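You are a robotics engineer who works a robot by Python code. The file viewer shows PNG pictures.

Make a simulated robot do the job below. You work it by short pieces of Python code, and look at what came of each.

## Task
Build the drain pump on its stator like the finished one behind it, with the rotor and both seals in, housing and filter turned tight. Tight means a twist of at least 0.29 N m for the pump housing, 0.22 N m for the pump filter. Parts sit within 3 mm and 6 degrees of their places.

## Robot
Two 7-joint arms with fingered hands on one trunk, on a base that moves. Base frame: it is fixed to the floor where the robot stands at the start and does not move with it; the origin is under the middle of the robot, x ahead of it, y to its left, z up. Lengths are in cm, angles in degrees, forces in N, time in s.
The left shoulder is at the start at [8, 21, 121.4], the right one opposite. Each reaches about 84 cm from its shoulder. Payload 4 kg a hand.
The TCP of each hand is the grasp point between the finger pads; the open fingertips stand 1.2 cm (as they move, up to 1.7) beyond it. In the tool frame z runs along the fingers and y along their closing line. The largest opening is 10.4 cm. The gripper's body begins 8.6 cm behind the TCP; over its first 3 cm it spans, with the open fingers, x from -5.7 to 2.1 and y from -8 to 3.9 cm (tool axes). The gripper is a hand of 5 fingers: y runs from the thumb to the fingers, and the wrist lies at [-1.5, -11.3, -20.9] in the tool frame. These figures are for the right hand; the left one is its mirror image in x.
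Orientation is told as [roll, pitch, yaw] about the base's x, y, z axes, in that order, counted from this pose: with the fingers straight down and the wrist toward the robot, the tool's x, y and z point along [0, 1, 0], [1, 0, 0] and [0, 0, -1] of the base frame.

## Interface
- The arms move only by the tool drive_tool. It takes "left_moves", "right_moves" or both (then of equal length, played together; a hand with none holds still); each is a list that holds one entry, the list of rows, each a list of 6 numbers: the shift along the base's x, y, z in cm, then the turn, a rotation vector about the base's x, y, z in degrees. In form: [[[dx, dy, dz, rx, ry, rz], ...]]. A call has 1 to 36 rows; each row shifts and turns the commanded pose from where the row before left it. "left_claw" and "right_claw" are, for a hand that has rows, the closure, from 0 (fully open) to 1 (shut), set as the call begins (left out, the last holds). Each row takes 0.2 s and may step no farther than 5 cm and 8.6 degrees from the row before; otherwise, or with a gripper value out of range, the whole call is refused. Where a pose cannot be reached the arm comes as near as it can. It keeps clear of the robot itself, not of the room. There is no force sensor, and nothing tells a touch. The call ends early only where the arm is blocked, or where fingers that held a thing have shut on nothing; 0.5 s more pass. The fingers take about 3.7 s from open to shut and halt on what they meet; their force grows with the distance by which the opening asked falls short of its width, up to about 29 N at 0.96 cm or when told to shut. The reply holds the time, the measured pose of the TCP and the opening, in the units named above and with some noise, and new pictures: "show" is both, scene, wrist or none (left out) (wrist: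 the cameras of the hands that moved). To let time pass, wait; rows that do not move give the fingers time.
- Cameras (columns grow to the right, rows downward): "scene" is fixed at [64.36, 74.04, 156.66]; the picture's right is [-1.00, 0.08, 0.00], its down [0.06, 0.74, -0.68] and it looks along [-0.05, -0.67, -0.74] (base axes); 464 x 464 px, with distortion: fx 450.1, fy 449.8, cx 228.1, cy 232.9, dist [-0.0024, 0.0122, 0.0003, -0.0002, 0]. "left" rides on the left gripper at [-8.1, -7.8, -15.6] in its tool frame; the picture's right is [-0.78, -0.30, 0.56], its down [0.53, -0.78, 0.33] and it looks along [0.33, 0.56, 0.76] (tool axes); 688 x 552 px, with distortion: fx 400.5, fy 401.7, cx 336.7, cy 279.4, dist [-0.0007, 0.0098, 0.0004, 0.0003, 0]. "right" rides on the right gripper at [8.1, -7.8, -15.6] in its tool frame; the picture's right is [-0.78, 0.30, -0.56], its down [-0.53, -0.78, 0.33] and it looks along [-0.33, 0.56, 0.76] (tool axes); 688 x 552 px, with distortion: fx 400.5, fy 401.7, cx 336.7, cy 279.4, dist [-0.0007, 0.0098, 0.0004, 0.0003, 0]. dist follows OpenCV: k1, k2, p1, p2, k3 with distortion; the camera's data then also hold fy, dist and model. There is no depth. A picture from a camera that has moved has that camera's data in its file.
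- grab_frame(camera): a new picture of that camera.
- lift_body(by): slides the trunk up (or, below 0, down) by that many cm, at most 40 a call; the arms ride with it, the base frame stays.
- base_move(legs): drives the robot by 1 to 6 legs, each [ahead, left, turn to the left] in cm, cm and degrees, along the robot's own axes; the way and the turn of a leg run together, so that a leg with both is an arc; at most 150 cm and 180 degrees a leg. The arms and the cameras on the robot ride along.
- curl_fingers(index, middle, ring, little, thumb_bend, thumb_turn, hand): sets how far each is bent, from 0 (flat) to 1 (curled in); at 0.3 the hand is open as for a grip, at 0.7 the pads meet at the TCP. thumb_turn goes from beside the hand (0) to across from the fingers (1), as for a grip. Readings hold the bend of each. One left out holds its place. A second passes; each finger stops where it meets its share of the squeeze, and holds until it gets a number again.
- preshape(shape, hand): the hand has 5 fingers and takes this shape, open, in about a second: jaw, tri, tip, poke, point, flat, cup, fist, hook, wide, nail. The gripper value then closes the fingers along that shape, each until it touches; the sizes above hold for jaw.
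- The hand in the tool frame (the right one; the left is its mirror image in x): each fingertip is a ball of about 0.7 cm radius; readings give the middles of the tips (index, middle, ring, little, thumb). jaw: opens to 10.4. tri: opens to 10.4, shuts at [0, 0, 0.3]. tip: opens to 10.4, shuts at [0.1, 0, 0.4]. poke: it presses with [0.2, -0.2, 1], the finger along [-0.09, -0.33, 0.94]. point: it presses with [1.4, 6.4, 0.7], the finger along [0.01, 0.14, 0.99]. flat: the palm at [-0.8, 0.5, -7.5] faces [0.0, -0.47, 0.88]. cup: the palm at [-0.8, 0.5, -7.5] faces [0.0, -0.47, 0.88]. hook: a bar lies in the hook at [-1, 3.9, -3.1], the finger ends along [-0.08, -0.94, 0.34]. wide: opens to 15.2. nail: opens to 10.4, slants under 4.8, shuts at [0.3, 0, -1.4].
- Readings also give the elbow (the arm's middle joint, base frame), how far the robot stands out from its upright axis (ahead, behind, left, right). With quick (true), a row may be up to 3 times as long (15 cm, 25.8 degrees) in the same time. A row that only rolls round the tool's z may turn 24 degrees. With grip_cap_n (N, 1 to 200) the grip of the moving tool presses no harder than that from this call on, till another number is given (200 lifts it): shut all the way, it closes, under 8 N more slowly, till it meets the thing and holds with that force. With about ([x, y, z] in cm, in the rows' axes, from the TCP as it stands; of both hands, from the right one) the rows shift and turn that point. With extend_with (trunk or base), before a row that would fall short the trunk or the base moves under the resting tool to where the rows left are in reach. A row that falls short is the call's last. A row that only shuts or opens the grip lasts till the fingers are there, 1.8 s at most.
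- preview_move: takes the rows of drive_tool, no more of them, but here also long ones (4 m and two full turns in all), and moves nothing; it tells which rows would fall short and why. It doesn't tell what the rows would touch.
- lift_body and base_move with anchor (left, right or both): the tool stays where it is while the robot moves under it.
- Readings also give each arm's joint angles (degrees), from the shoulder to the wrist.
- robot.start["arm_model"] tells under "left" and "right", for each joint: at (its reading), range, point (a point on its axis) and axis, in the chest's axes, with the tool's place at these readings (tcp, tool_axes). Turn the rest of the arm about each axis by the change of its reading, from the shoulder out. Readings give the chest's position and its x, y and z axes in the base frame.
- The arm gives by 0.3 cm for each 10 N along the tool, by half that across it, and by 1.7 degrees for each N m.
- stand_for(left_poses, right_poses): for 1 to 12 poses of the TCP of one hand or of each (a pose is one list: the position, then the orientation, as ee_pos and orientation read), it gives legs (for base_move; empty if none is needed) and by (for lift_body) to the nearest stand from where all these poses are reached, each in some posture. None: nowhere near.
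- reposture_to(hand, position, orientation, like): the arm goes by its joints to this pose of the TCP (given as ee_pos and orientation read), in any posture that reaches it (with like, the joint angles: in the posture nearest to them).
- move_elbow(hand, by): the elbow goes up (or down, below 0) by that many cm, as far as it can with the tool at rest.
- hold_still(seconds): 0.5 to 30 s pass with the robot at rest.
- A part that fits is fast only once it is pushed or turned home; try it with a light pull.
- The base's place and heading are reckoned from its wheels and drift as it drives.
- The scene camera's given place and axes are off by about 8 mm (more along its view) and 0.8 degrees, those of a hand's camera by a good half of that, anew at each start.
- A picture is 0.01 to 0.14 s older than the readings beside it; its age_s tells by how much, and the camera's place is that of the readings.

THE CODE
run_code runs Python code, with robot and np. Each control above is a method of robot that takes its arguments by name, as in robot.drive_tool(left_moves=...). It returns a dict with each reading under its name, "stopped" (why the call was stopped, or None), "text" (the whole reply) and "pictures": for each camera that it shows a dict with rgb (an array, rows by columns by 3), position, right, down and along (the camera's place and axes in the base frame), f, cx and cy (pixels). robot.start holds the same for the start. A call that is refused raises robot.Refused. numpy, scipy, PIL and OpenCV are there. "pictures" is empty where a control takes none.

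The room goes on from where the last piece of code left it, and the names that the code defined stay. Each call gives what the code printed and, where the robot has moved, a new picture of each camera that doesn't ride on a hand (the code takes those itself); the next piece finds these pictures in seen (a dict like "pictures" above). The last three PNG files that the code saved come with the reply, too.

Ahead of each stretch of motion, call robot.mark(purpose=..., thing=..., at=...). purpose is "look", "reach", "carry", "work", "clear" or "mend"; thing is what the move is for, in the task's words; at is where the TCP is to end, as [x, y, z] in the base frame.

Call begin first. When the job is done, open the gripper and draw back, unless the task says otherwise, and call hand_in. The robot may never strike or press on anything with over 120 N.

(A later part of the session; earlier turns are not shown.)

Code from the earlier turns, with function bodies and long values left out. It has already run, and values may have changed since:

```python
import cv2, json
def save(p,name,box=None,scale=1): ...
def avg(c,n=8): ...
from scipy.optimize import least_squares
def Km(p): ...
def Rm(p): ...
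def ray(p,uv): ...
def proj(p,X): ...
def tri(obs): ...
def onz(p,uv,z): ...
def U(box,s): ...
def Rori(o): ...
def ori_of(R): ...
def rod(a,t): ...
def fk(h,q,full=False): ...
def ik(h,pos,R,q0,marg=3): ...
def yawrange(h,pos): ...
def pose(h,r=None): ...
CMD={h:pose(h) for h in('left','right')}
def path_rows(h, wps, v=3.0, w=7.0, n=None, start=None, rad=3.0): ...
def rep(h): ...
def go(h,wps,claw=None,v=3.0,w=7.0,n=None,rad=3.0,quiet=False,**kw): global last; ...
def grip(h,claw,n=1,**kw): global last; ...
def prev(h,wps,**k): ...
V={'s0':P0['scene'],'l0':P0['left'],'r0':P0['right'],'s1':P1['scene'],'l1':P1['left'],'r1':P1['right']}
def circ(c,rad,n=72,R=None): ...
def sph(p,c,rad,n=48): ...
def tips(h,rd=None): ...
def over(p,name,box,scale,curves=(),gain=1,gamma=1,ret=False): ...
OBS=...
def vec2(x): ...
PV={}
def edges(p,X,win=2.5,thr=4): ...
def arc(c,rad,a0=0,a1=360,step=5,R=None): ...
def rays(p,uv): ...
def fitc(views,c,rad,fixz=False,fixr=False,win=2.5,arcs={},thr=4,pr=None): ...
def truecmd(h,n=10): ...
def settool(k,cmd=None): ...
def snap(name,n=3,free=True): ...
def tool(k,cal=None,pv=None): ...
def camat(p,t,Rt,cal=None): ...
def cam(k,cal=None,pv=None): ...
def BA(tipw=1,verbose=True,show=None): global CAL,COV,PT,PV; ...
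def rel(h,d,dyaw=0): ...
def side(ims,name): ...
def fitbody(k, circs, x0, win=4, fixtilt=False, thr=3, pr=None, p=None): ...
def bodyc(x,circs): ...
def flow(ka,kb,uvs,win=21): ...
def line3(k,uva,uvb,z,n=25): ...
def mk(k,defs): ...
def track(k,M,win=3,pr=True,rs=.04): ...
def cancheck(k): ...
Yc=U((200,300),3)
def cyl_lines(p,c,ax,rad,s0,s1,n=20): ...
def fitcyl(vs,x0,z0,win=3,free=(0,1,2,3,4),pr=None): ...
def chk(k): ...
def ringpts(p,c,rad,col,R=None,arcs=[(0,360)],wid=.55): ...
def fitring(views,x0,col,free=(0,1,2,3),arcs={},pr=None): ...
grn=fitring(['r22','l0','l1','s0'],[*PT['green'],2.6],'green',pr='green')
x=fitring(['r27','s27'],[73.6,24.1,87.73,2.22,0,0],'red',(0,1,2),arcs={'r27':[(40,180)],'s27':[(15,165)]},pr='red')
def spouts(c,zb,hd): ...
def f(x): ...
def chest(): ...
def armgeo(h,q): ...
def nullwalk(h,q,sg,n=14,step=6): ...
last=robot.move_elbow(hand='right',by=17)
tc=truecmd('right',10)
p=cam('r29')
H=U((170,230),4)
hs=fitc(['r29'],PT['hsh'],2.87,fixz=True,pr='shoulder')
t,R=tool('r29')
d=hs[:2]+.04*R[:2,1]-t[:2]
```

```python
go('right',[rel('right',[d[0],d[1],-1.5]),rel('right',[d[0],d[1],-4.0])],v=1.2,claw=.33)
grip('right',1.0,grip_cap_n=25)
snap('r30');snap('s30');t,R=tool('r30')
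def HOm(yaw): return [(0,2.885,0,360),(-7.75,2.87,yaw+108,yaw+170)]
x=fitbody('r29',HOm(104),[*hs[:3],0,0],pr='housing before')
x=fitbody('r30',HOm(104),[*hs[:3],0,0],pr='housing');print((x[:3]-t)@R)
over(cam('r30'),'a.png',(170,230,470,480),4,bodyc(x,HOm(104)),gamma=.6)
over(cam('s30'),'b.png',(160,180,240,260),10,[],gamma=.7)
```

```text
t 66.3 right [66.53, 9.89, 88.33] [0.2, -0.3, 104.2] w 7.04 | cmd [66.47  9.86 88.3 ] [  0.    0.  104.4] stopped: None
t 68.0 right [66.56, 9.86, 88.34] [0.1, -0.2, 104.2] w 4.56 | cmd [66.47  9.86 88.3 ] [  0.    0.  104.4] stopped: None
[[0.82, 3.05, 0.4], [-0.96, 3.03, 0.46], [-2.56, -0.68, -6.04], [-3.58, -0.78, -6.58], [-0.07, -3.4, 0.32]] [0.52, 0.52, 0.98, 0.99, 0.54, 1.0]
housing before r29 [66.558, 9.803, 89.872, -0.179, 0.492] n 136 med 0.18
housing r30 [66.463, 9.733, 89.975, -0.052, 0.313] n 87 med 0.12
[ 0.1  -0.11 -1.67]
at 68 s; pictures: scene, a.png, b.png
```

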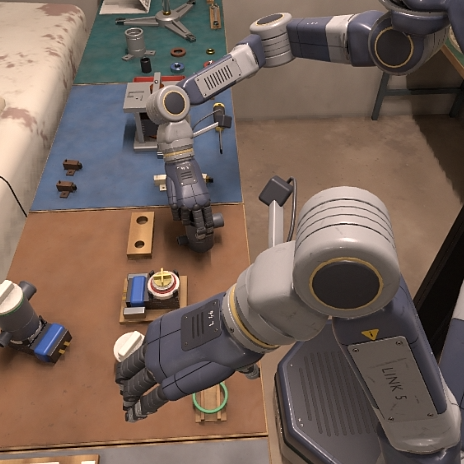

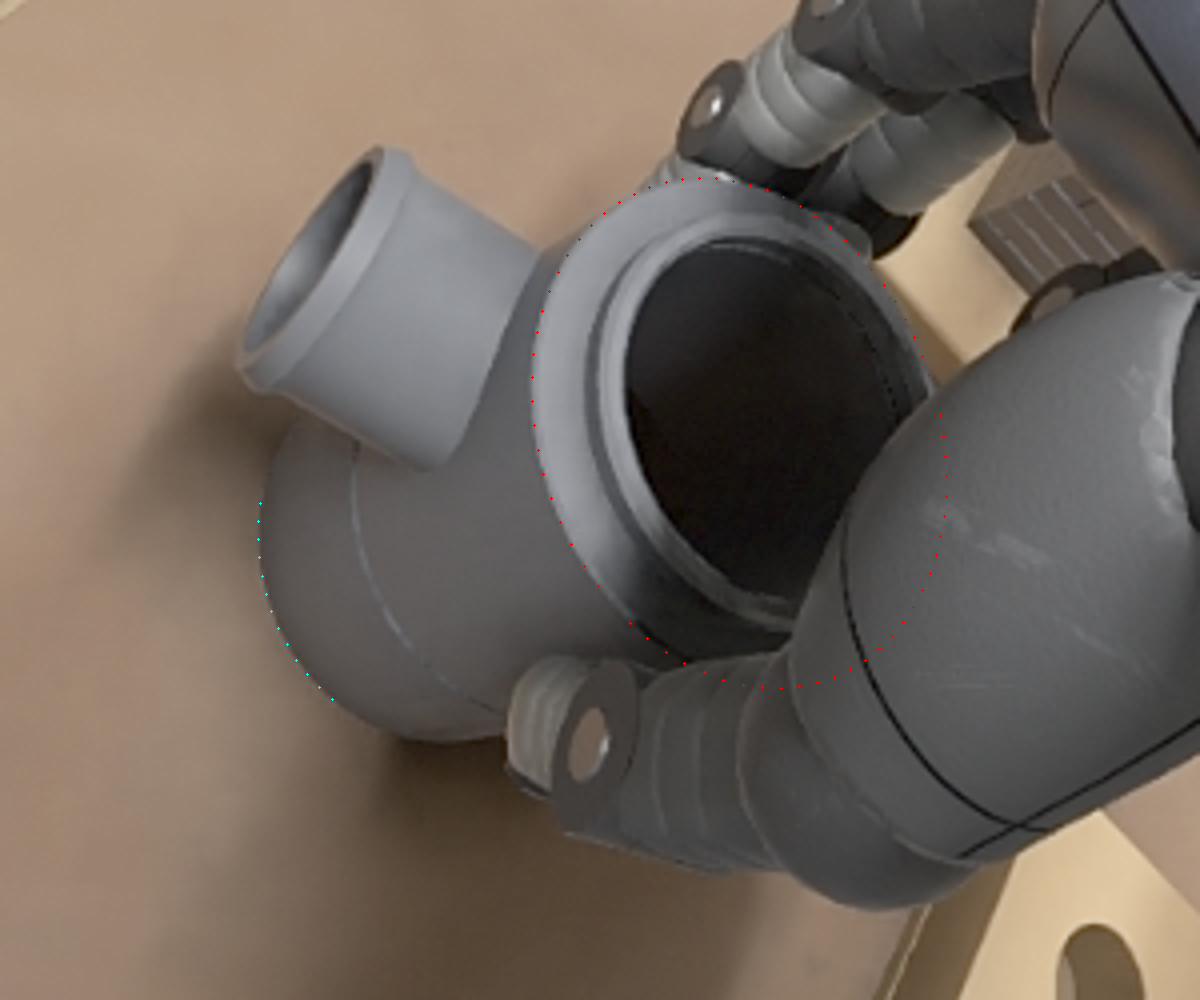

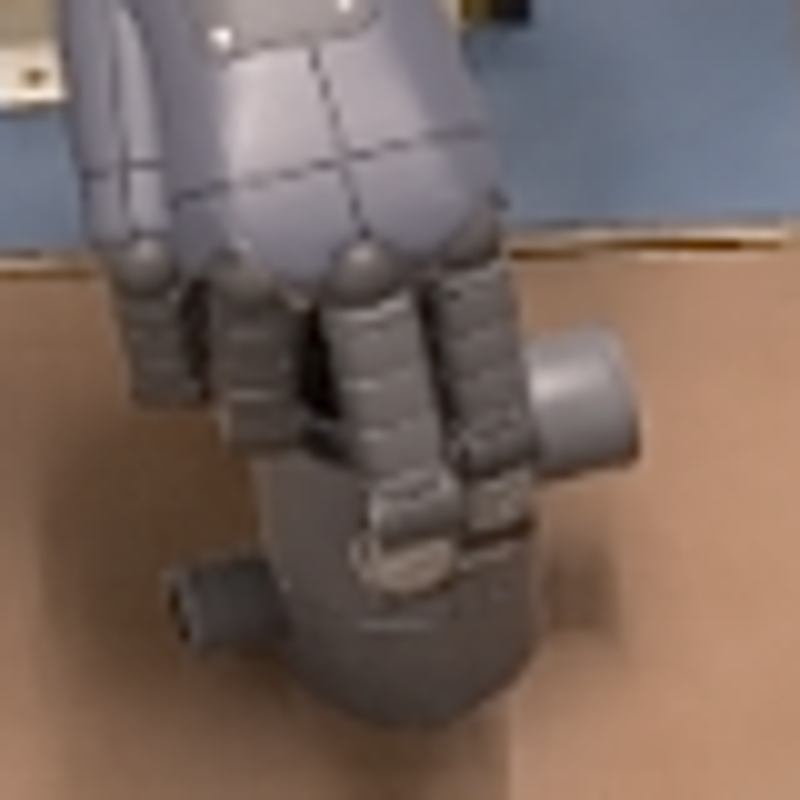

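```python
robot.mark(purpose='carry',thing='pump housing',at=[73.6,24.1,93.9])
c=CMD['right'][0]
go('right',[([c[0],c[1],96.5],[0,0,104.4]),([70.2,17.3,98],[0,0,96]),([73.58,24.17,97.2],[0,0,88.8])],v=2.0,rad=2.5)
print(last['right_fingertips'],last['right_joint angles'],last['right_elbow'])
snap('r31');snap('s31');t,R=tool('r31')
def HOm(yaw): return [(0,2.885,yaw-40,yaw+190),(-7.75,2.87,yaw+108,yaw+190)]
x=fitbody('r31',HOm(89),[*(t+R@[.1,-.11,-1.67]),0,0],pr='housing');print((x[:3]-t)@R)
over(cam('r31'),'a.png',(150,230,450,480),4,bodyc(x,HOm(89))+[np.array(list(PT.values())),circ([73.6,24.07,87.52],2.89)],gamma=.6)
over(cam('s31'),'b.png',(120,225,210,315),10,[circ(x[:3]-vec2([x[3],x[4],0])[:,2]*7.75,2.87,36)],gamma=.7)
```

```text
t 71.2 right [73.53, 24.3, 97.11] [0.1, 0.1, 88.9] w 4.45 | cmd [73.58 24.17 97.2 ] [ 0.   0.  88.8] stopped: None
[[0.82, 3.05, 0.4], [-0.96, 3.03, 0.46], [-2.47, -0.57, -6.46], [-3.69, -0.56, -7.09], [-0.07, -3.4, 0.32]] [20.1, 82.5, -85.8, 69.4, 106.9, -63.5, -45.7] [56.51, -10.94, 117.12]
housing r31 [73.463, 24.154, 98.81, -0.134, -0.043] n 95 med 0.13
[ 0.08 -0.12 -1.66]
at 71 s; pictures: scene, a.png, b.png
```

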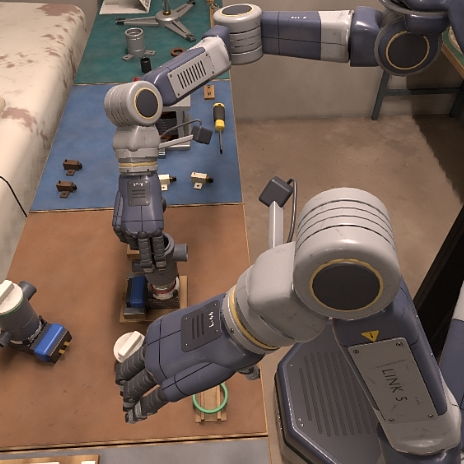

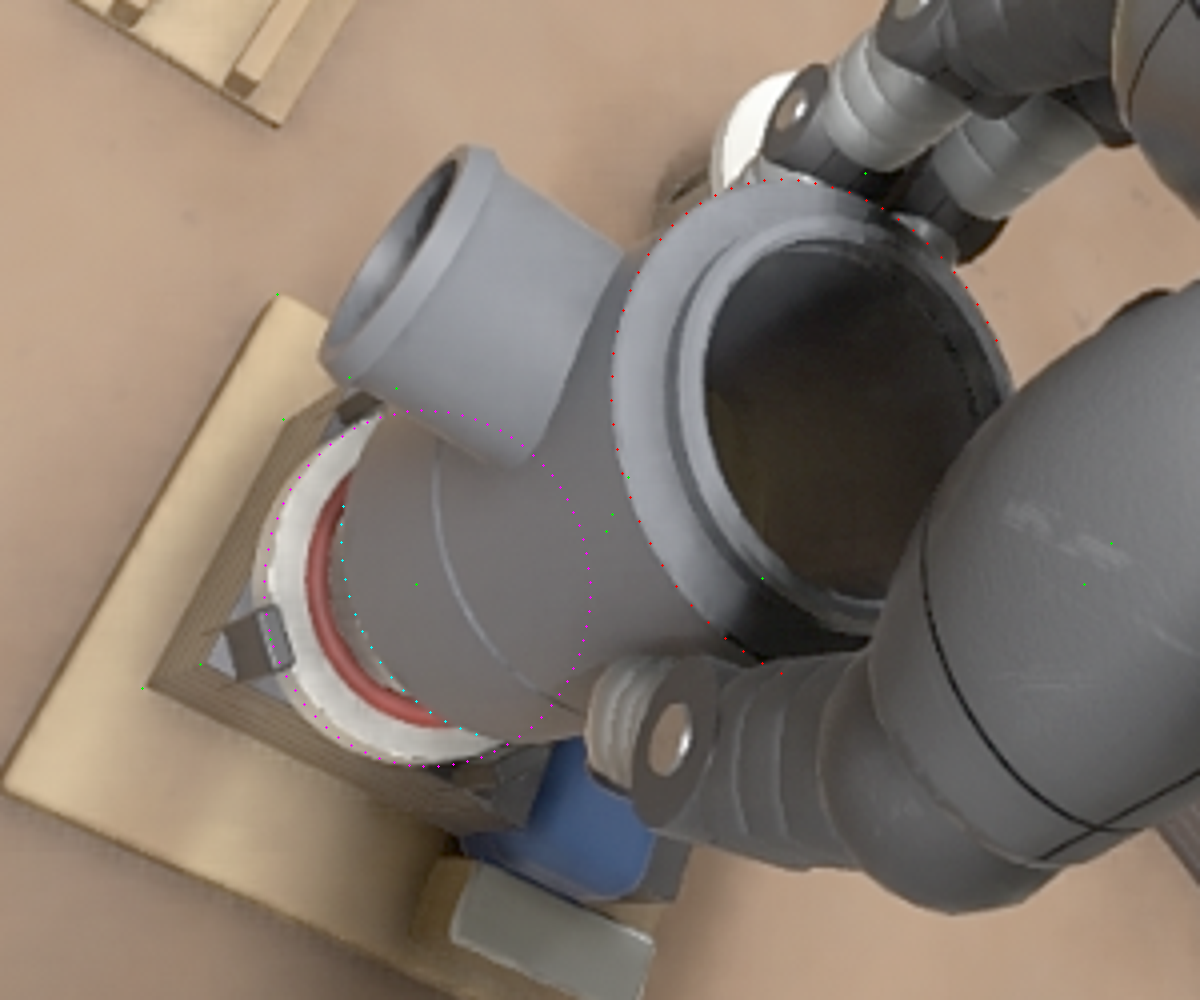

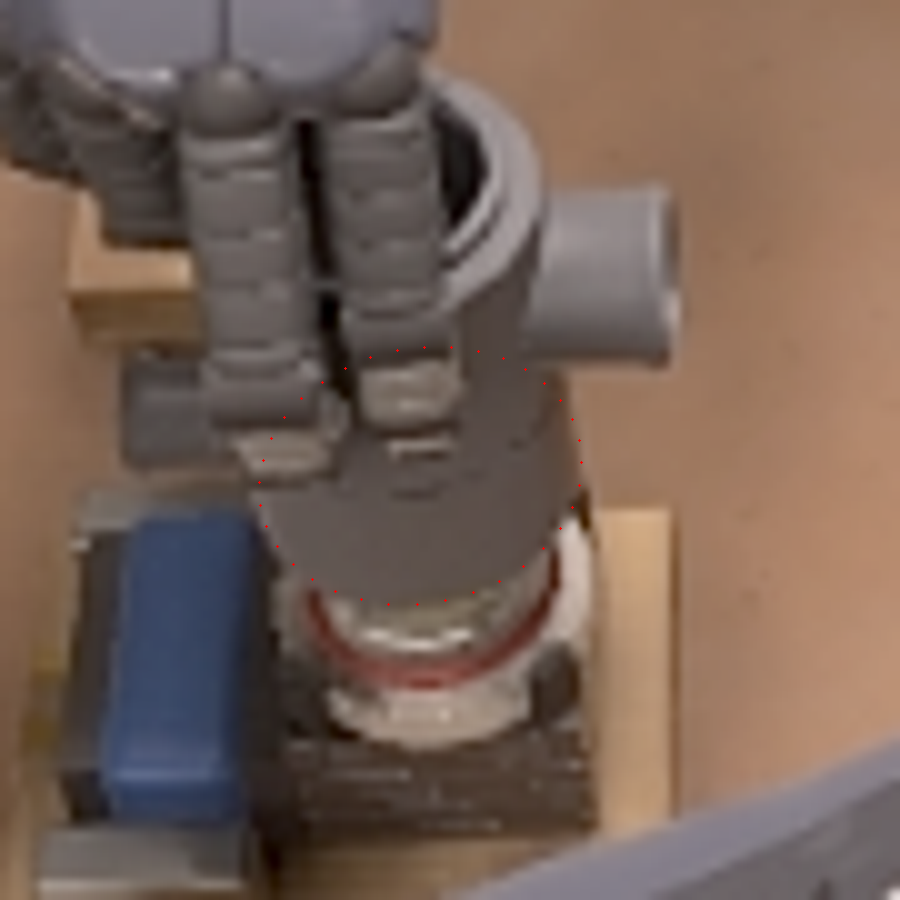

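```python
def hmeas(k,yaw,arcs=[(150,210),(240,290)]):
    t,R=tool(k);x=fitbody(k,HOm(yaw),[*(t+R@[.09,-.12,-1.66]),0,0],pr='housing');bot=x[:3]-vec2([x[3],x[4],0])[:,2]*7.75
    print('in tool',(x[:3]-t)@R,'bottom',bot);return x,bot
x,bot=hmeas('r31',89)
a=fitc(['r31'],[73.6,24.07,87.54],2.895,fixz=True,fixr=True,arcs={'r31':[(150,210),(240,290)]},pr='flange')
fitc(['s31'],bot,2.87,fixz=True,fixr=True,arcs={'s31':[(20,200)]},pr='scene bottom');fitc(['s29'],[73.6,24.07,87.54],2.895,fixz=True,fixr=True,pr='scene flange')
d=a[:2]-bot[:2];print(d)
assert np.linalg.norm(d)<.4
go('right',[rel('right',[d[0]*.85,d[1]*.85,-1.0]),rel('right',[d[0]*.85,d[1]*.85,-2.3])],v=.7,rad=.3)
snap('r32');snap('s32');x,bot=hmeas('r32',89)
a=fitc(['r32'],[73.6,24.07,87.54],2.895,fixz=True,fixr=True,arcs={'r32':[(160,210),(240,280)]},pr='flange');print(a[:2]-bot[:2])
fitc(['s32'],bot,2.87,fixz=True,fixr=True,arcs={'s32':[(20,200)]},pr='scene bottom')
over(cam('r32'),'a.png',(180,300,340,460),6,bodyc(x,HOm(89))+[circ(a[:3],2.89)],gamma=.6)
over(cam('s32'),'b.png',(120,225,210,315),10,[],gamma=.7)
```

```text
housing r31 [73.462, 24.153, 98.81, -0.119, -0.019] n 95 med 0.13
in tool [ 0.08 -0.12 -1.66] bottom [73.46 24.14 91.06]
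flange ['r31'] [73.624, 24.191, 87.54, 2.895] n 20 med px 0.19
scene bottom ['s31'] [73.518, 24.261, 91.06, 2.87] n 30 med px 0.14
scene flange ['s29'] [73.615, 24.066, 87.54, 2.895] n 71 med px 0.11
[0.16 0.05]
t 72.6 right [73.73, 24.21, 94.81] [0.0, 0.0, 88.9] w 4.41 | cmd [73.72 24.22 94.9 ] [ 0.   0.  88.8] stopped: None
housing r32 [73.673, 24.082, 96.461, -0.372, 0.656] n 96 med 0.12
in tool [ 0.05 -0.12 -1.65] bottom [73.58 24.03 88.71]
flange ['r32'] [73.529, 24.219, 87.54, 2.895] n 16 med px 0.28
[-0.05  0.19]
scene bottom ['s32'] [73.705, 24.297, 88.712, 2.87] n 25 med px 0.20
at 73 s; pictures: scene, a.png, b.png
```

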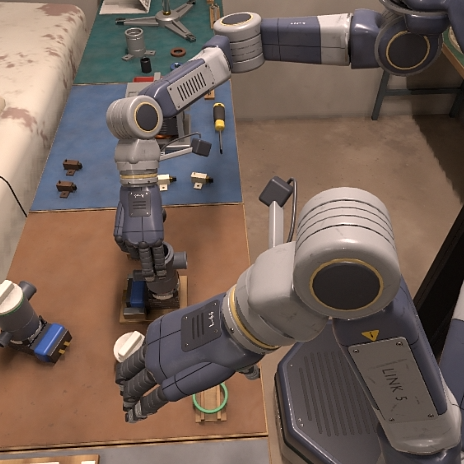

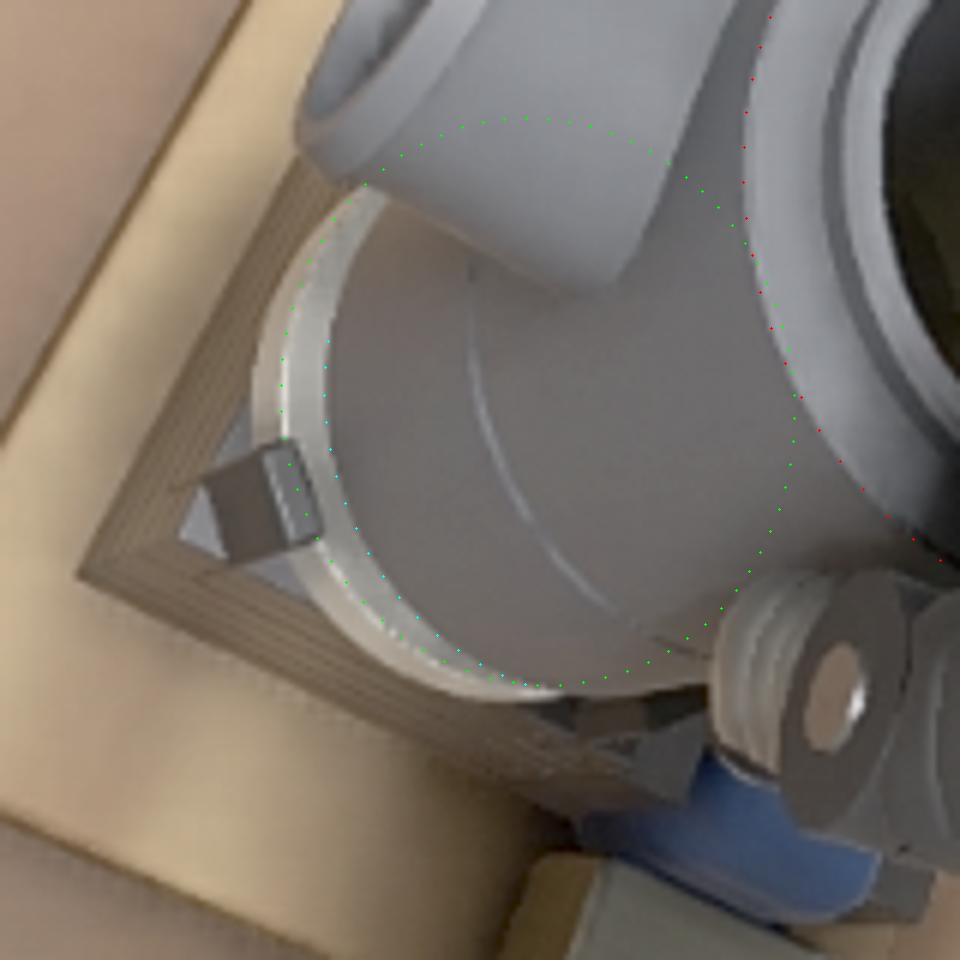

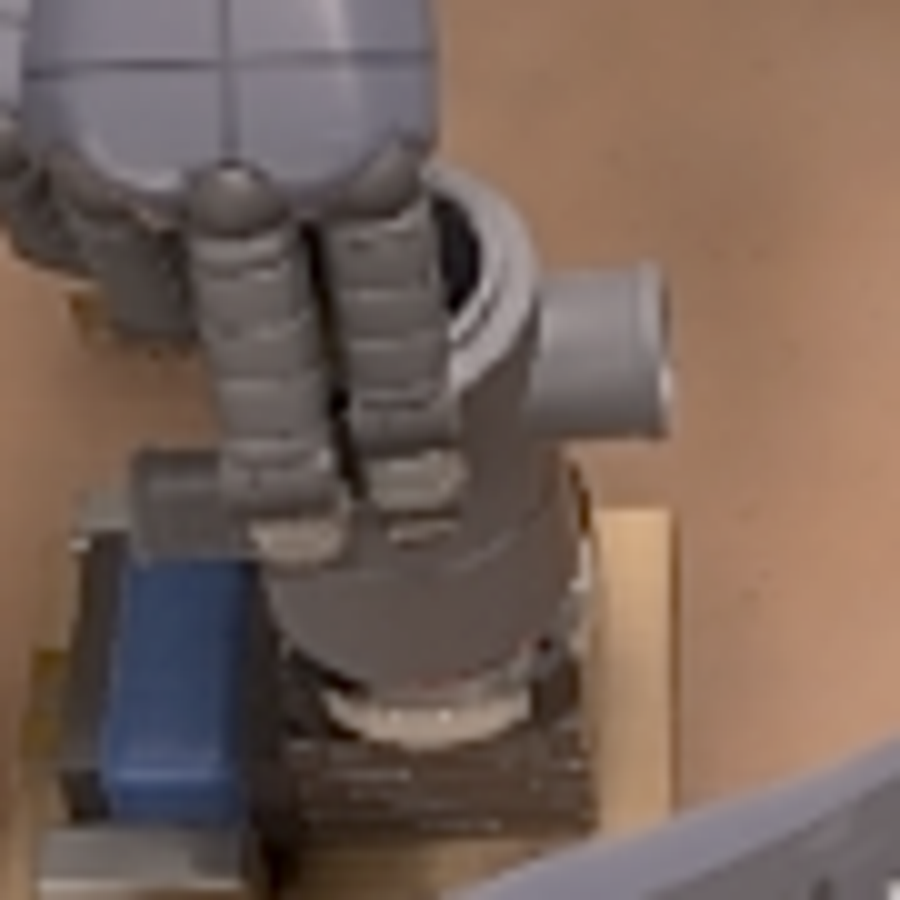

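```python
J=U((180,300),6);J1=U((150,230),4)
for n,uv in {'sb_nr':J(77,575),'st_nr':J(178,538),'post_nr':J(294,492)}.items():OBS[n]['r32']=uv
for n,uv in {'sb_nr':J1(148,685),'st_nr':J1(207,663),'post_nr':J1(274,637),'b2':J1(281,291)}.items():OBS[n]['r31']=uv
for k in['r31','r32']:OBS['green'][k]=tuple(proj(cam(k),fitring([k],grn,'green',(0,1))[:3])[0])
BA(verbose=False)
for k,z in[('31',91.0),('32',88.65)]:
    print(tool('r'+k)[0],PV['r'+k])
    b=fitc(['r'+k,'s'+k],[73.5 if k=='31' else 73.65,24.15,z],2.89,fixr=True,arcs={'r'+k:[(170,290,3)],'s'+k:[(60,120,3),(160,190,3)]},pr='bottom')
    fitc(['r'+k,'s'+k],[b[0],b[1],z+7.8],2.89,arcs={'r'+k:[(50,280,3)],'s'+k:[(130,250,3)]},pr='shoulder')
    fitc(['r'+k,'s'+k],[73.6,24.1,86.72],2.895,fixr=True,arcs={'r'+k:[(160,205,3),(245,280,3)],'s'+k:[(65,120,3)]},pr='flange bottom',win=1.8)
    fitc(['r'+k,'s29'],[73.6,24.1,87.55],2.895,fixr=True,arcs={'r'+k:[(160,205,3),(245,280,3)]},pr='flange top',win=1.8)
print((PT['post_nr']+PT['post_fl'])/2,PT['bore'])
over(cam('r32'),'a.png',(180,300,340,460),6,[circ(b[:3],2.89)],gamma=.6)
```

```text
[73.51 24.22 97.17] [-0.04 -0.05  0.01  0.    0.01 -0.01]
bottom ['r31', 's31'] [73.478, 24.133, 90.939, 2.89] n 55 med px 0.21
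shoulder ['r31', 's31'] [73.475, 24.166, 98.724, 2.9] n 102 med px 0.14
flange bottom ['r31', 's31'] [73.581, 24.135, 86.699, 2.895] n 46 med px 0.10
flange top ['r31', 's29'] [73.578, 24.125, 87.604, 2.895] n 98 med px 0.15
[73.75 24.2  94.81] [ 0.02 -0.   -0.01  0.   -0.01 -0.02]
bottom ['r32', 's32'] [73.695, 24.11, 88.465, 2.89] n 56 med px 0.12
shoulder ['r32', 's32'] [73.733, 24.145, 96.36, 2.881] n 102 med px 0.22
flange bottom ['r32', 's32'] [73.553, 24.143, 86.716, 2.895] n 46 med px 0.09
flange top ['r32', 's29'] [73.578, 24.171, 87.668, 2.895] n 95 med px 0.11
[73.56 24.13 88.26] [73.57 24.16 86.68]
at 73 s; pictures: a.png
```

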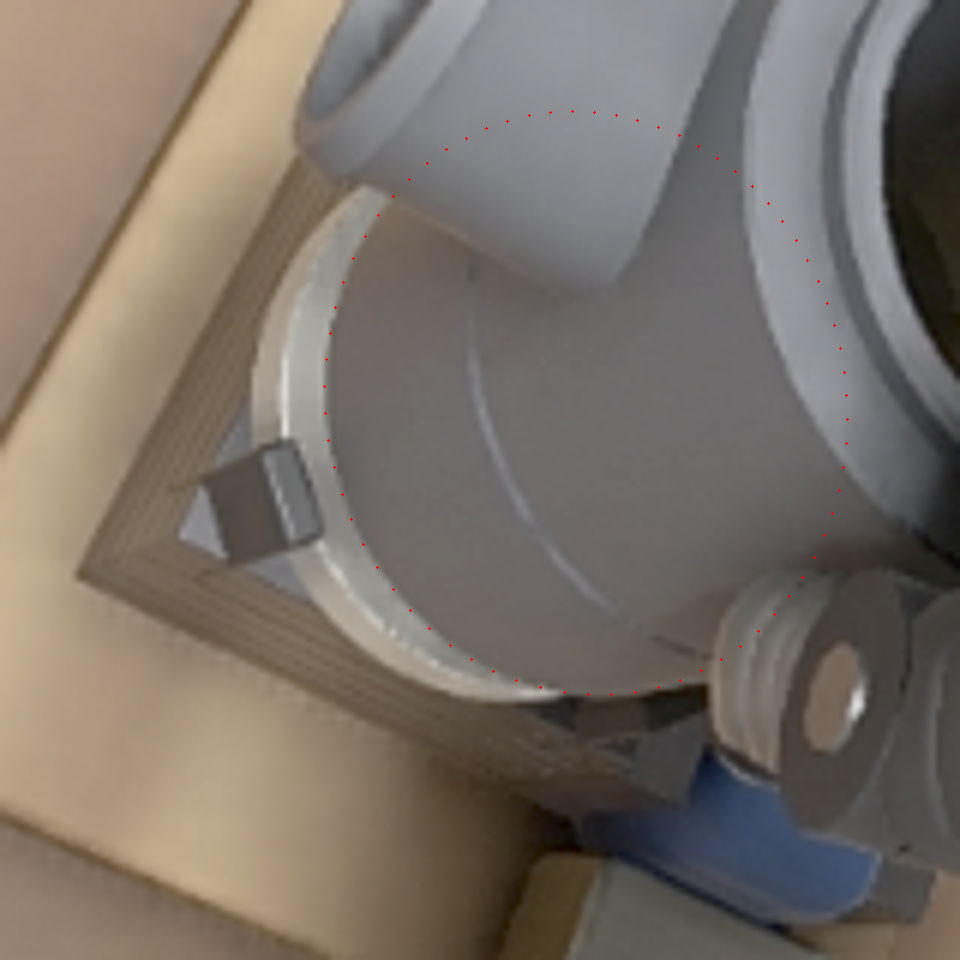

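```python
go('right',[rel('right',[-.13,.02,-.05]),rel('right',[-.13,.02,-.95])],v=.25,rad=.02)
SM2=mk('r32',{'a':(J(100,588),J(500,795),83.2),'b':(J(88,552),J(280,190),83.22),'p1':(J(297,452),J(320,525),88.25,10),'c':(J(20,825),J(290,948),82.25),'d':(J(10,430),J(235,25),82.25)})
def hm2(n,yaw,zg=None):
    k='r%d'%n;snap(k,free=False);snap('s%d'%n);t,R=track(k,SM2);zg=zg or t[2]-6.3
    b=fitc([k,'s%d'%n],[73.57,24.14,zg],2.89,fixr=True,arcs={k:[(yaw+80,yaw+200,3)],'s%d'%n:[(60,120,3)]},pr='bottom',win=2)
    sh=fitc([k,'s%d'%n],[73.57,24.14,t[2]+1.55],2.89,fixr=True,arcs={k:[(yaw-40,yaw+190,3)],'s%d'%n:[(yaw+40,yaw+160,3)]},pr='shoulder')
    print('lag z %.2f'%(t[2]-CMD['right'][0][2]),'lag yaw %.2f'%(ori_of(R)[2]-ori_of(CMD['right'][1])[2]),'in tool',(sh[:3]-t)@R,np.array(last['right_fingertips'])[[0,1,4]].tolist())
    side([over(cam(k),None,(170,240,430,470),3,[],gamma=.6,ret=True),over(cam('s%d'%n),None,(120,225,210,315),7,[],gamma=.7,ret=True)],'a.png')
hm2(33,89)
```

```text
t 73.9 right [73.71, 24.11, 94.27] [-0.1, 0.0, 88.9] w 4.41 | cmd [73.59 24.24 93.95] [ 0.   0.  88.8] stopped: None
r33 tool [73.63, 24.205, 94.414] [-0.11 -0.07 88.82] corr [-0.03  0.01  0.24 -0.01  0.01 -0.  ] n 111
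bottom ['r33', 's33'] [73.62, 24.165, 87.738, 2.89] n 56 med px 0.20
shoulder ['r33', 's33'] [73.569, 24.142, 95.97, 2.89] n 107 med px 0.27
lag z 0.46 lag yaw 0.02 in tool [ 0.06 -0.06 -1.56] [[0.83, 3.12, 0.37], [-0.92, 2.94, 0.43], [0.09, -3.34, 0.32]]
at 74 s; pictures: scene, a.png
```

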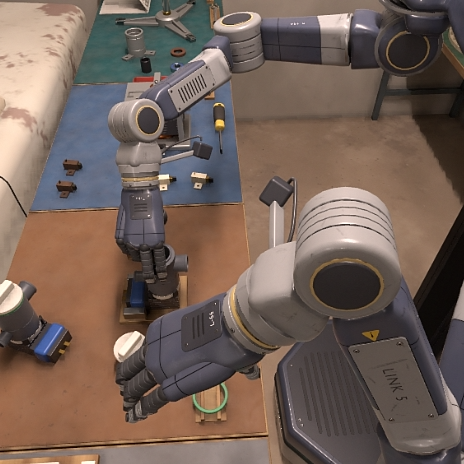

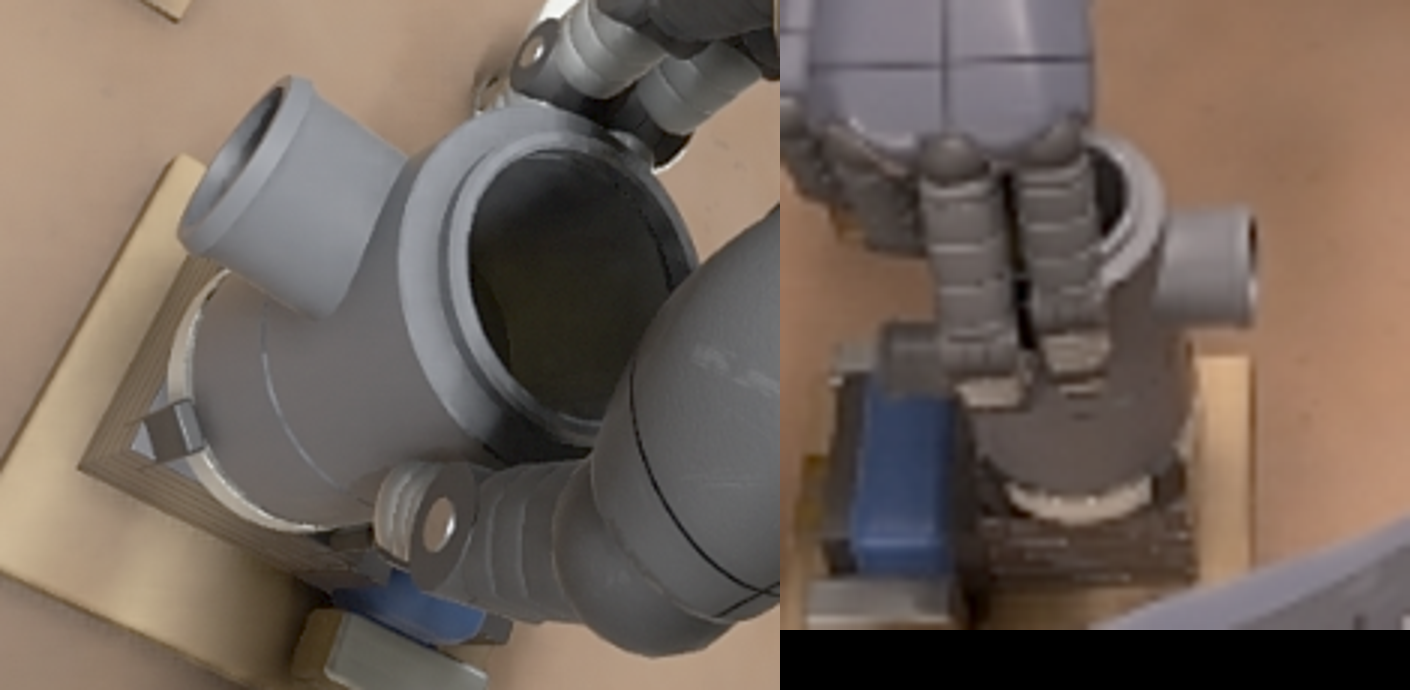

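```python
b=fitc(['r33'],[73.57,24.14,88.08],2.89,fixr=True,fixz=True,arcs={'r33':[(172,212,3),(240,290,3)]},pr='bottom',win=1.2)
over(cam('r33'),'a.png',(190,310,330,440),8,[arc(b[:3],2.89,160,300,10)],gamma=.6)
side([over(cam(k),None,(135,270,195,315),11,[arc([73.57,24.14,z],2.89,20,180,20)],gamma=.6,ret=True) for k,z in[('s32',88.5),('s33',88.08)]],'b.png')
print(flow('s32','s33',[(184,252),(184,268),(165,243)],9))
```

```text
bottom ['r33'] [73.566, 24.071, 88.08, 2.89] n 27 med px 0.32
[[0.99 2.72]
 [0.91 2.88]
 [1.5  2.43]]
at 74 s; pictures: a.png, b.png
```

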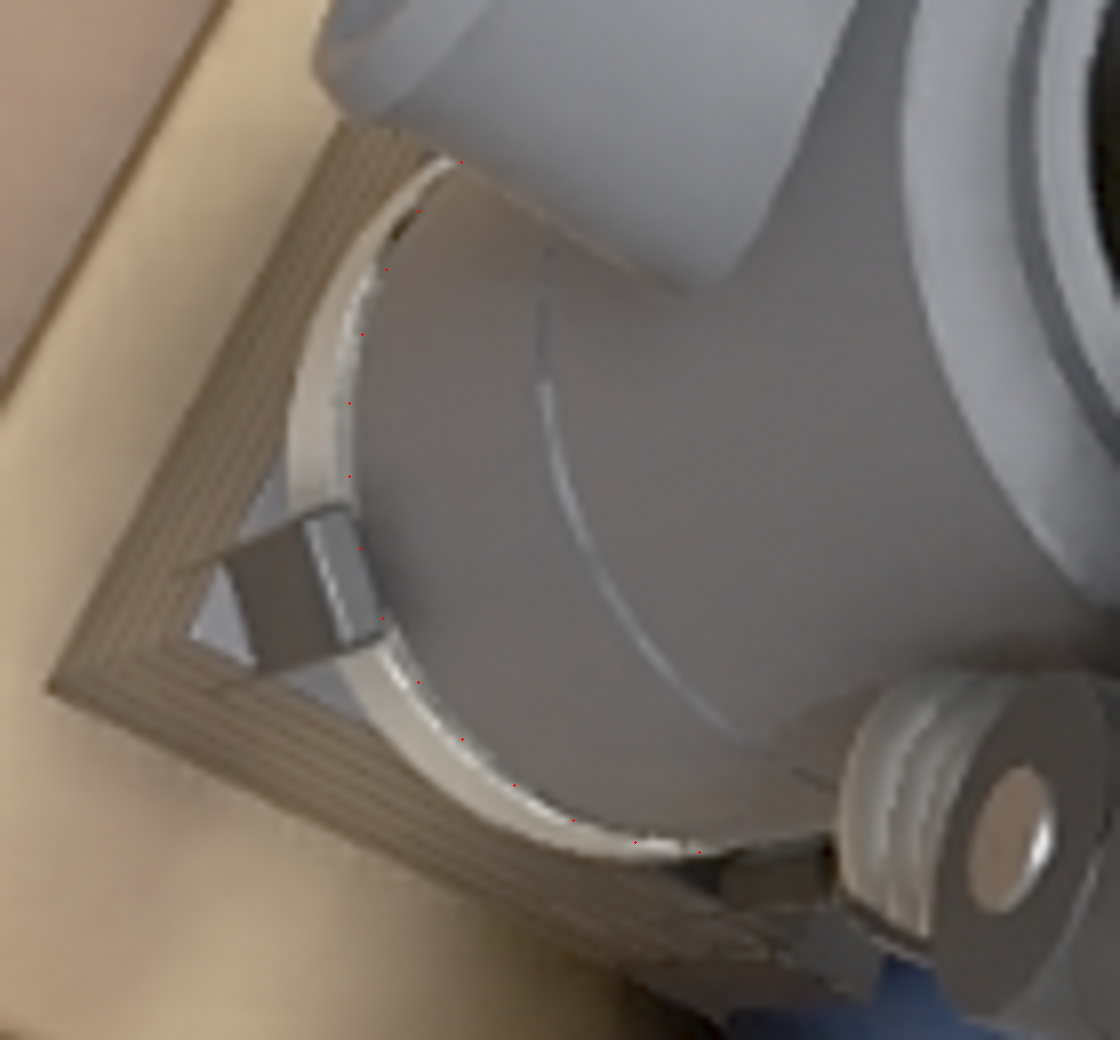

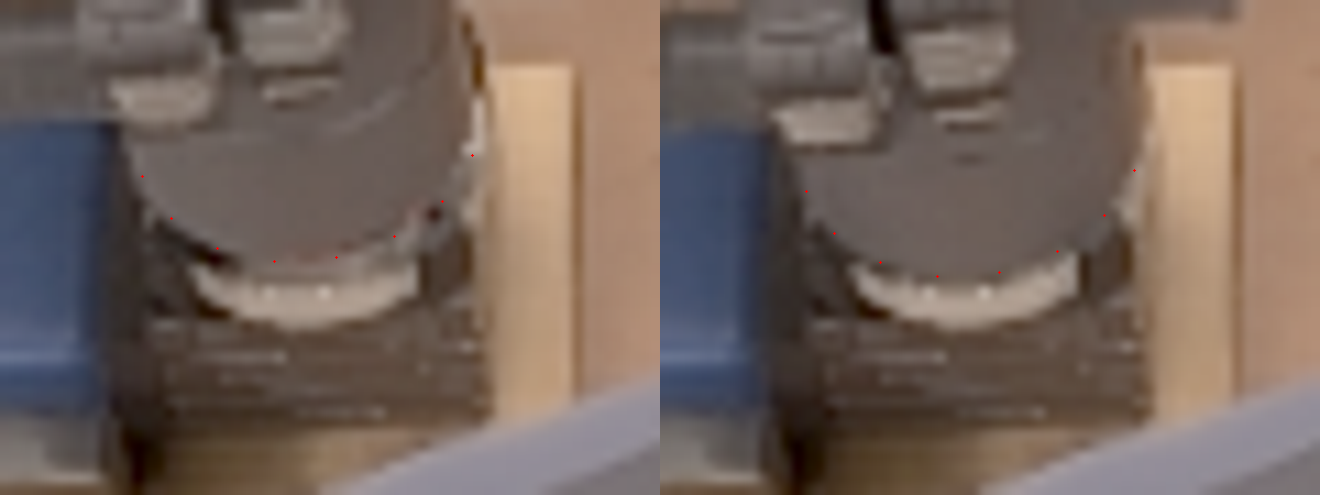

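```python
PV['r33']=np.zeros(6)
def turn(h,dyaw,dz=0,axt=(0.06,-0.08,0),w=5,**kw):
    c,R=CMD[h];a=c+R@np.array(axt);n=max(1,int(abs(dyaw)//20))
    return go(h,[(a+vec2([0,0,dyaw*(i+1)/n])@(c-a)+[0,0,dz*(i+1)/n],vec2([0,0,dyaw*(i+1)/n])@R) for i in range(n)],w=w,rad=.01,**kw)
def tm(ka,kb,uv,hw=12,sr=40):
    a=cv2.cvtColor(V[ka]['rgb'],cv2.COLOR_RGB2LAB).astype(np.float32);b=cv2.cvtColor(V[kb]['rgb'],cv2.COLOR_RGB2LAB).astype(np.float32)
    u,v=int(uv[0]),int(uv[1]);m=cv2.matchTemplate(b[v-hw-sr:v+hw+sr+1,u-hw-sr:u+hw+sr+1],a[v-hw:v+hw+1,u-hw:u+hw+1],cv2.TM_CCOEFF_NORMED)
    j,i=np.unravel_index(m[1:-1,1:-1].argmax(),m[1:-1,1:-1].shape);j+=1;i+=1
    s=lambda l,c,r:.5*(l-r)/(l-2*c+r)
    return np.array([i-sr+s(*m[j,i-1:i+2]),j-sr+s(*m[j-1:j+2,i])]),float(m[j,i])
def hm3(n):
    k='r%d'%n;snap(k,free=False);snap('s%d'%n);t,R=tool(k);yaw=ori_of(R)[2]
    b=fitc(['s%d'%n],[73.57,24.14,87.8],2.89,fixr=True,fixz=True,arcs={'s%d'%n:[(62,118,2)]},win=2)
    print('z',V[k]['ts'][:,2],'lag z %.2f'%(t[2]-CMD['right'][0][2]),'yaw %.2f lag %.2f'%(yaw,yaw-ori_of(CMD['right'][1])[2]),'scene foot z %.2f'%(87.8-(b[1]-24.14)*1.45),'spout in hand',tm('r33',k,H(320,260),18,30),np.array(last['right_fingertips'])[[0,1,4]].tolist())
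    side([over(cam(k),None,(170,240,430,470),3,[],gamma=.6,ret=True),over(cam('s%d'%n),None,(120,225,210,315),7,[],gamma=.7,ret=True)],'a.png')
hm3(33)
robot.mark(purpose='work',thing='pump housing',at=[73.6,24.2,93.9])
turn('right',-20,-.08);hm3(34)
```

```text
z [94.27 94.08] lag z 0.22 yaw 88.82 lag 0.02 scene foot z 87.71 spout in hand (array([-0., -0.]), 1.0) [[0.83, 3.12, 0.37], [-0.92, 2.94, 0.43], [0.09, -3.34, 0.32]]
t 75.5 right [73.67, 24.1, 94.22] [0.1, -0.3, 68.8] w 4.41 | cmd [73.61 24.21 93.87] [ 0.   0.  68.8] stopped: None
z [94.22 94.1 ] lag z 0.29 yaw 68.79 lag -0.01 scene foot z 87.76 spout in hand (array([-1.88,  7.23]), 0.868951678276062) [[0.88, 3.04, 0.38], [-0.92, 2.94, 0.43], [-0.08, -3.35, 0.27]]
at 75 s; pictures: scene, a.png
```

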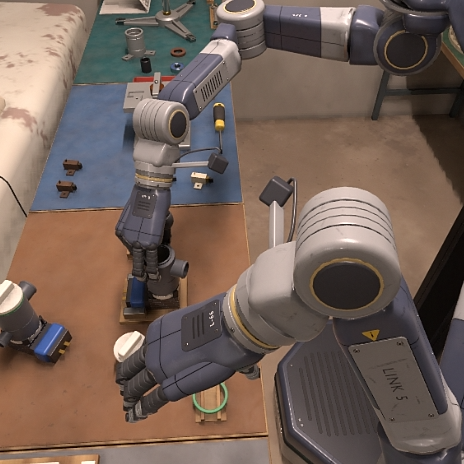

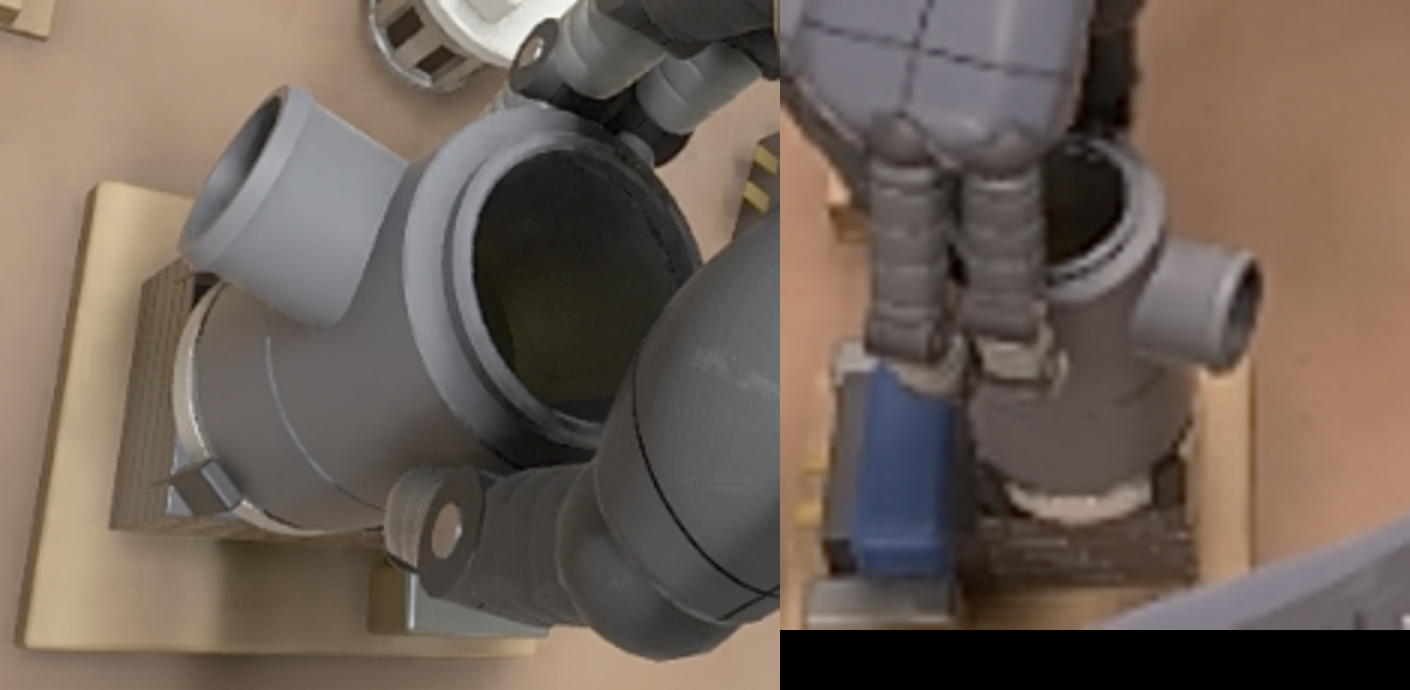

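```python
def spout_head(k,h0,zc,ax_=(73.57,24.14)):
    # heading of the large spout from its two silhouette lines
    p=cam(k);x=np.array([h0,1.42])
    for it in range(4):
        u=np.array([np.cos(np.radians(x[0])),np.sin(np.radians(x[0])),0]);c=np.r_[ax_,zc]
        E=[rays(p,e) for e in[edges(p,L,[7,4,2,1.5][it],2) for L in cyl_lines(p,c,u,x[1],3.2,4.3,12)] if len(e)];d=np.concatenate(E)
        def f(y):
            u=np.array([np.cos(np.radians(y[0])),np.sin(np.radians(y[0])),0]);nn=np.cross(d,u);nn/=np.linalg.norm(nn,axis=1)[:,None];return (abs(nn@(c-p['position']))-y[1])*22
        x=least_squares(f,x,loss='cauchy',f_scale=.5).x
    return x
for k in['r32','r33','r34']:
    t,R=tool(k);y=ori_of(R)[2];print(k,y+90,spout_head(k,y+91,t[2]-.7,(t+R@[.06,-.1,0])[:2]))
turn('right',-20,0);hm3(35)
k='r35';t,R=tool(k);y=ori_of(R)[2];print(k,y+90,spout_head(k,y+92,t[2]-.7,(t+R@[.06,-.1,0])[:2]))
```

```text
r32 178.82418034498448 [179.52   1.48]
r33 178.81638556996944 [177.33   1.49]
r34 158.79395544948073 [158.92   1.5 ]
t 77.0 right [73.68, 24.17, 94.06] [0.2, -0.4, 48.7] w 4.41 | cmd [73.62 24.18 93.87] [ 0.   0.  48.8] stopped: None
z [94.06 94.08] lag z 0.20 yaw 48.77 lag -0.03 scene foot z 87.73 spout in hand (array([-0.92,  2.17]), 0.8466948866844177) [[0.88, 3.04, 0.38], [-0.92, 2.94, 0.43], [0.0, -3.37, 0.35]]
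r35 138.7654466432796 [137.74   1.5 ]
at 77 s; pictures: scene, a.png
```

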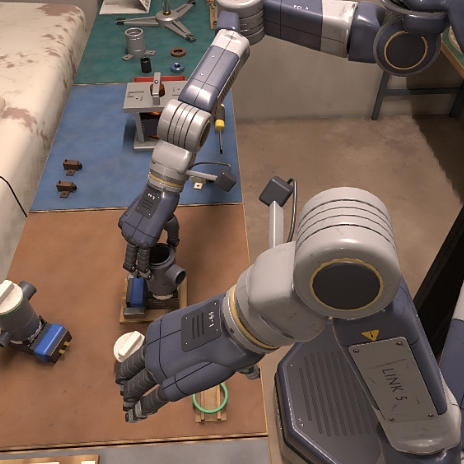

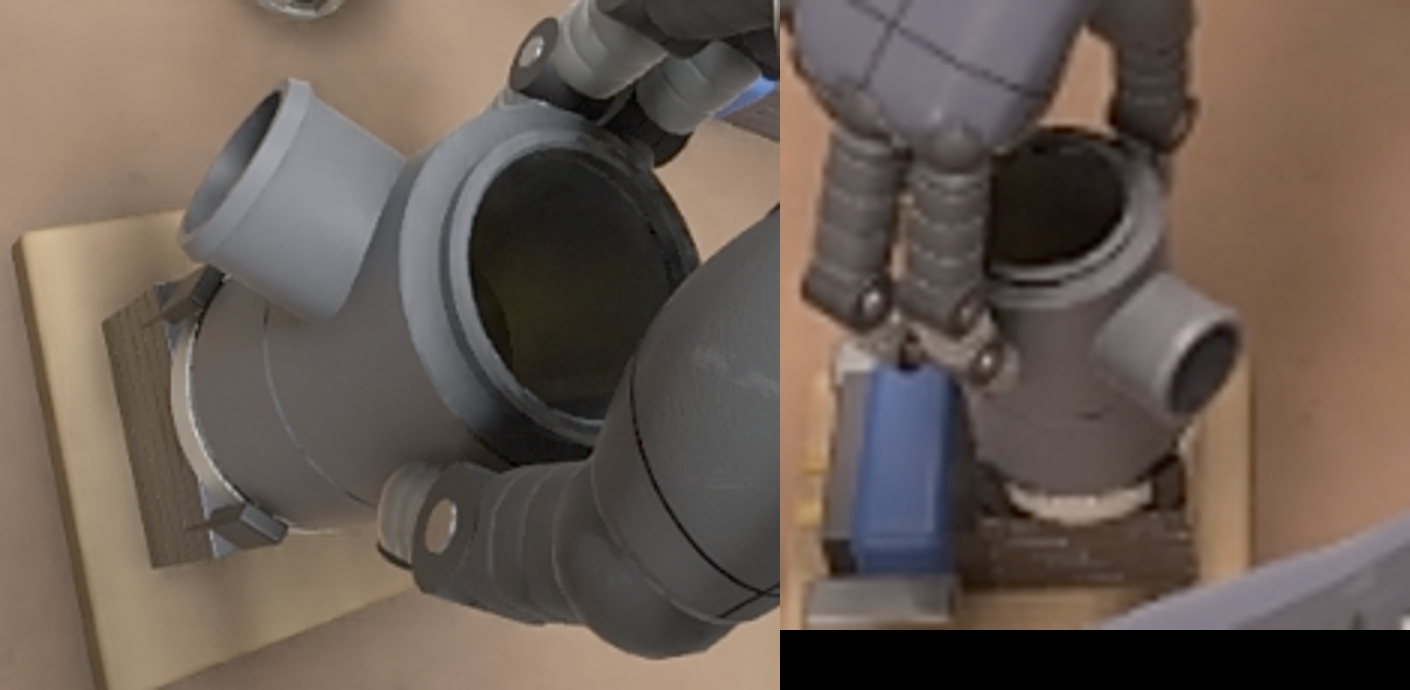

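```python
def sh_(n):
    k='r%d'%n;t,R=tool(k);y=ori_of(R)[2];print(k,'hand',round(y+90,1),'spout',spout_head(k,y+92,t[2]-.7,(t+R@[.06,-.1,0])[:2]))
turn('right',-22,-.05);hm3(36);sh_(36)
```

```text
t 78.4 right [73.67, 24.15, 94.02] [0.1, -0.5, 26.9] w 4.41 | cmd [73.62 24.14 93.82] [ 0.   0.  26.8] stopped: None
z [94.02 94.04] lag z 0.21 yaw 26.88 lag 0.08 scene foot z 87.72 spout in hand (array([-0.94,  2.21]), 0.7820768356323242) [[0.88, 3.04, 0.38], [-0.92, 2.94, 0.43], [0.0, -3.37, 0.35]]
r36 hand 116.9 spout [115.67   1.5 ]
at 78 s; pictures: scene, a.png
```

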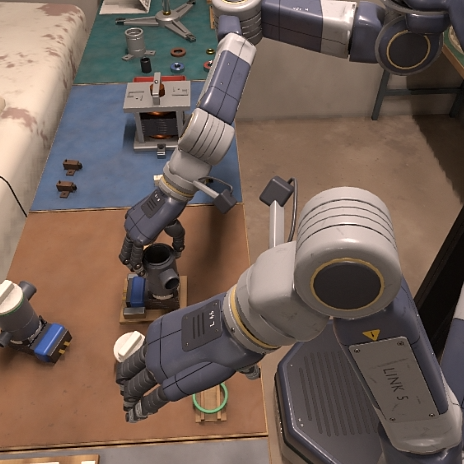

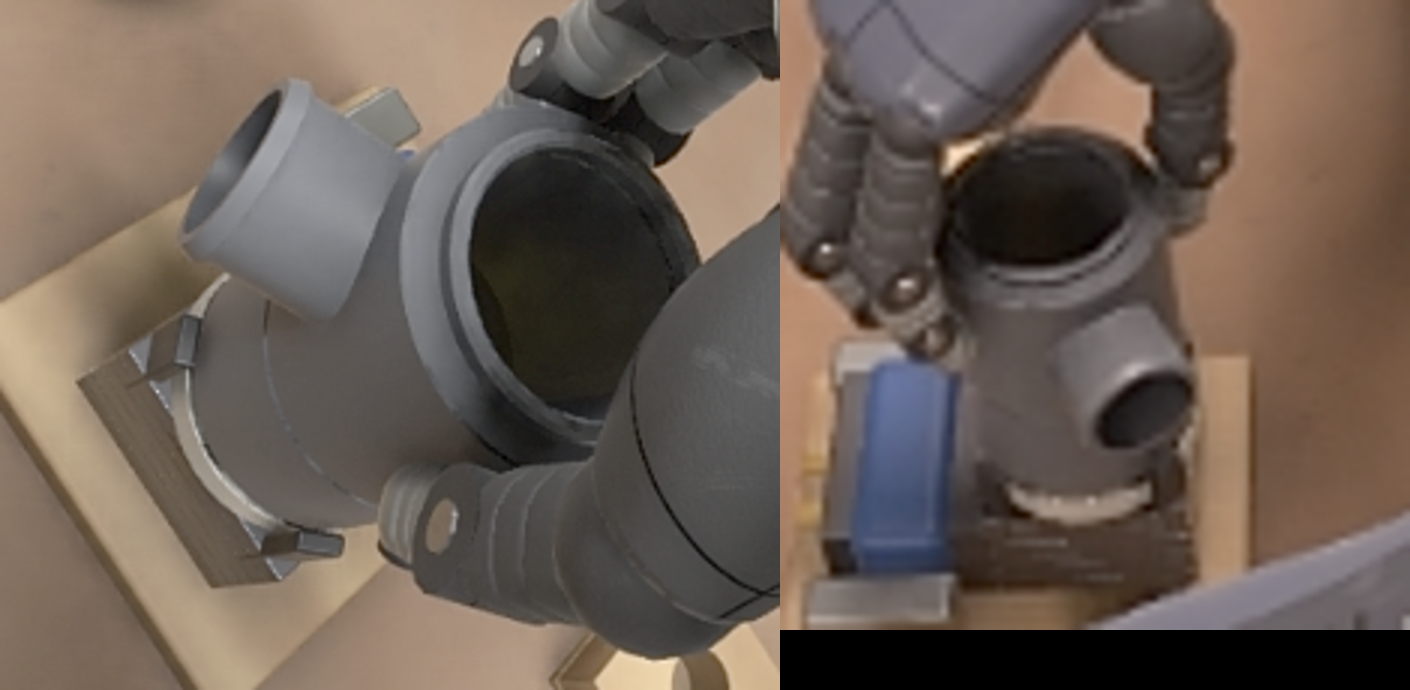

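```python
turn('right',-24,-.05);hm3(37);sh_(37)
```

```text
t 79.8 right [73.7, 24.03, 94.2] [0.3, -0.3, 3.1] w 4.41 | cmd [73.61 24.1  93.77] [0.  0.  2.8] stopped: None
z [94.2  94.08] lag z 0.37 yaw 3.05 lag 0.25 scene foot z 87.75 spout in hand (array([ 1.8 , -3.17]), 0.6875516176223755) [[0.88, 3.04, 0.38], [-0.92, 2.94, 0.43], [0.0, -3.37, 0.35]]
r37 hand 93.0 spout [92.11  1.5 ]
at 80 s; pictures: scene, a.png
```

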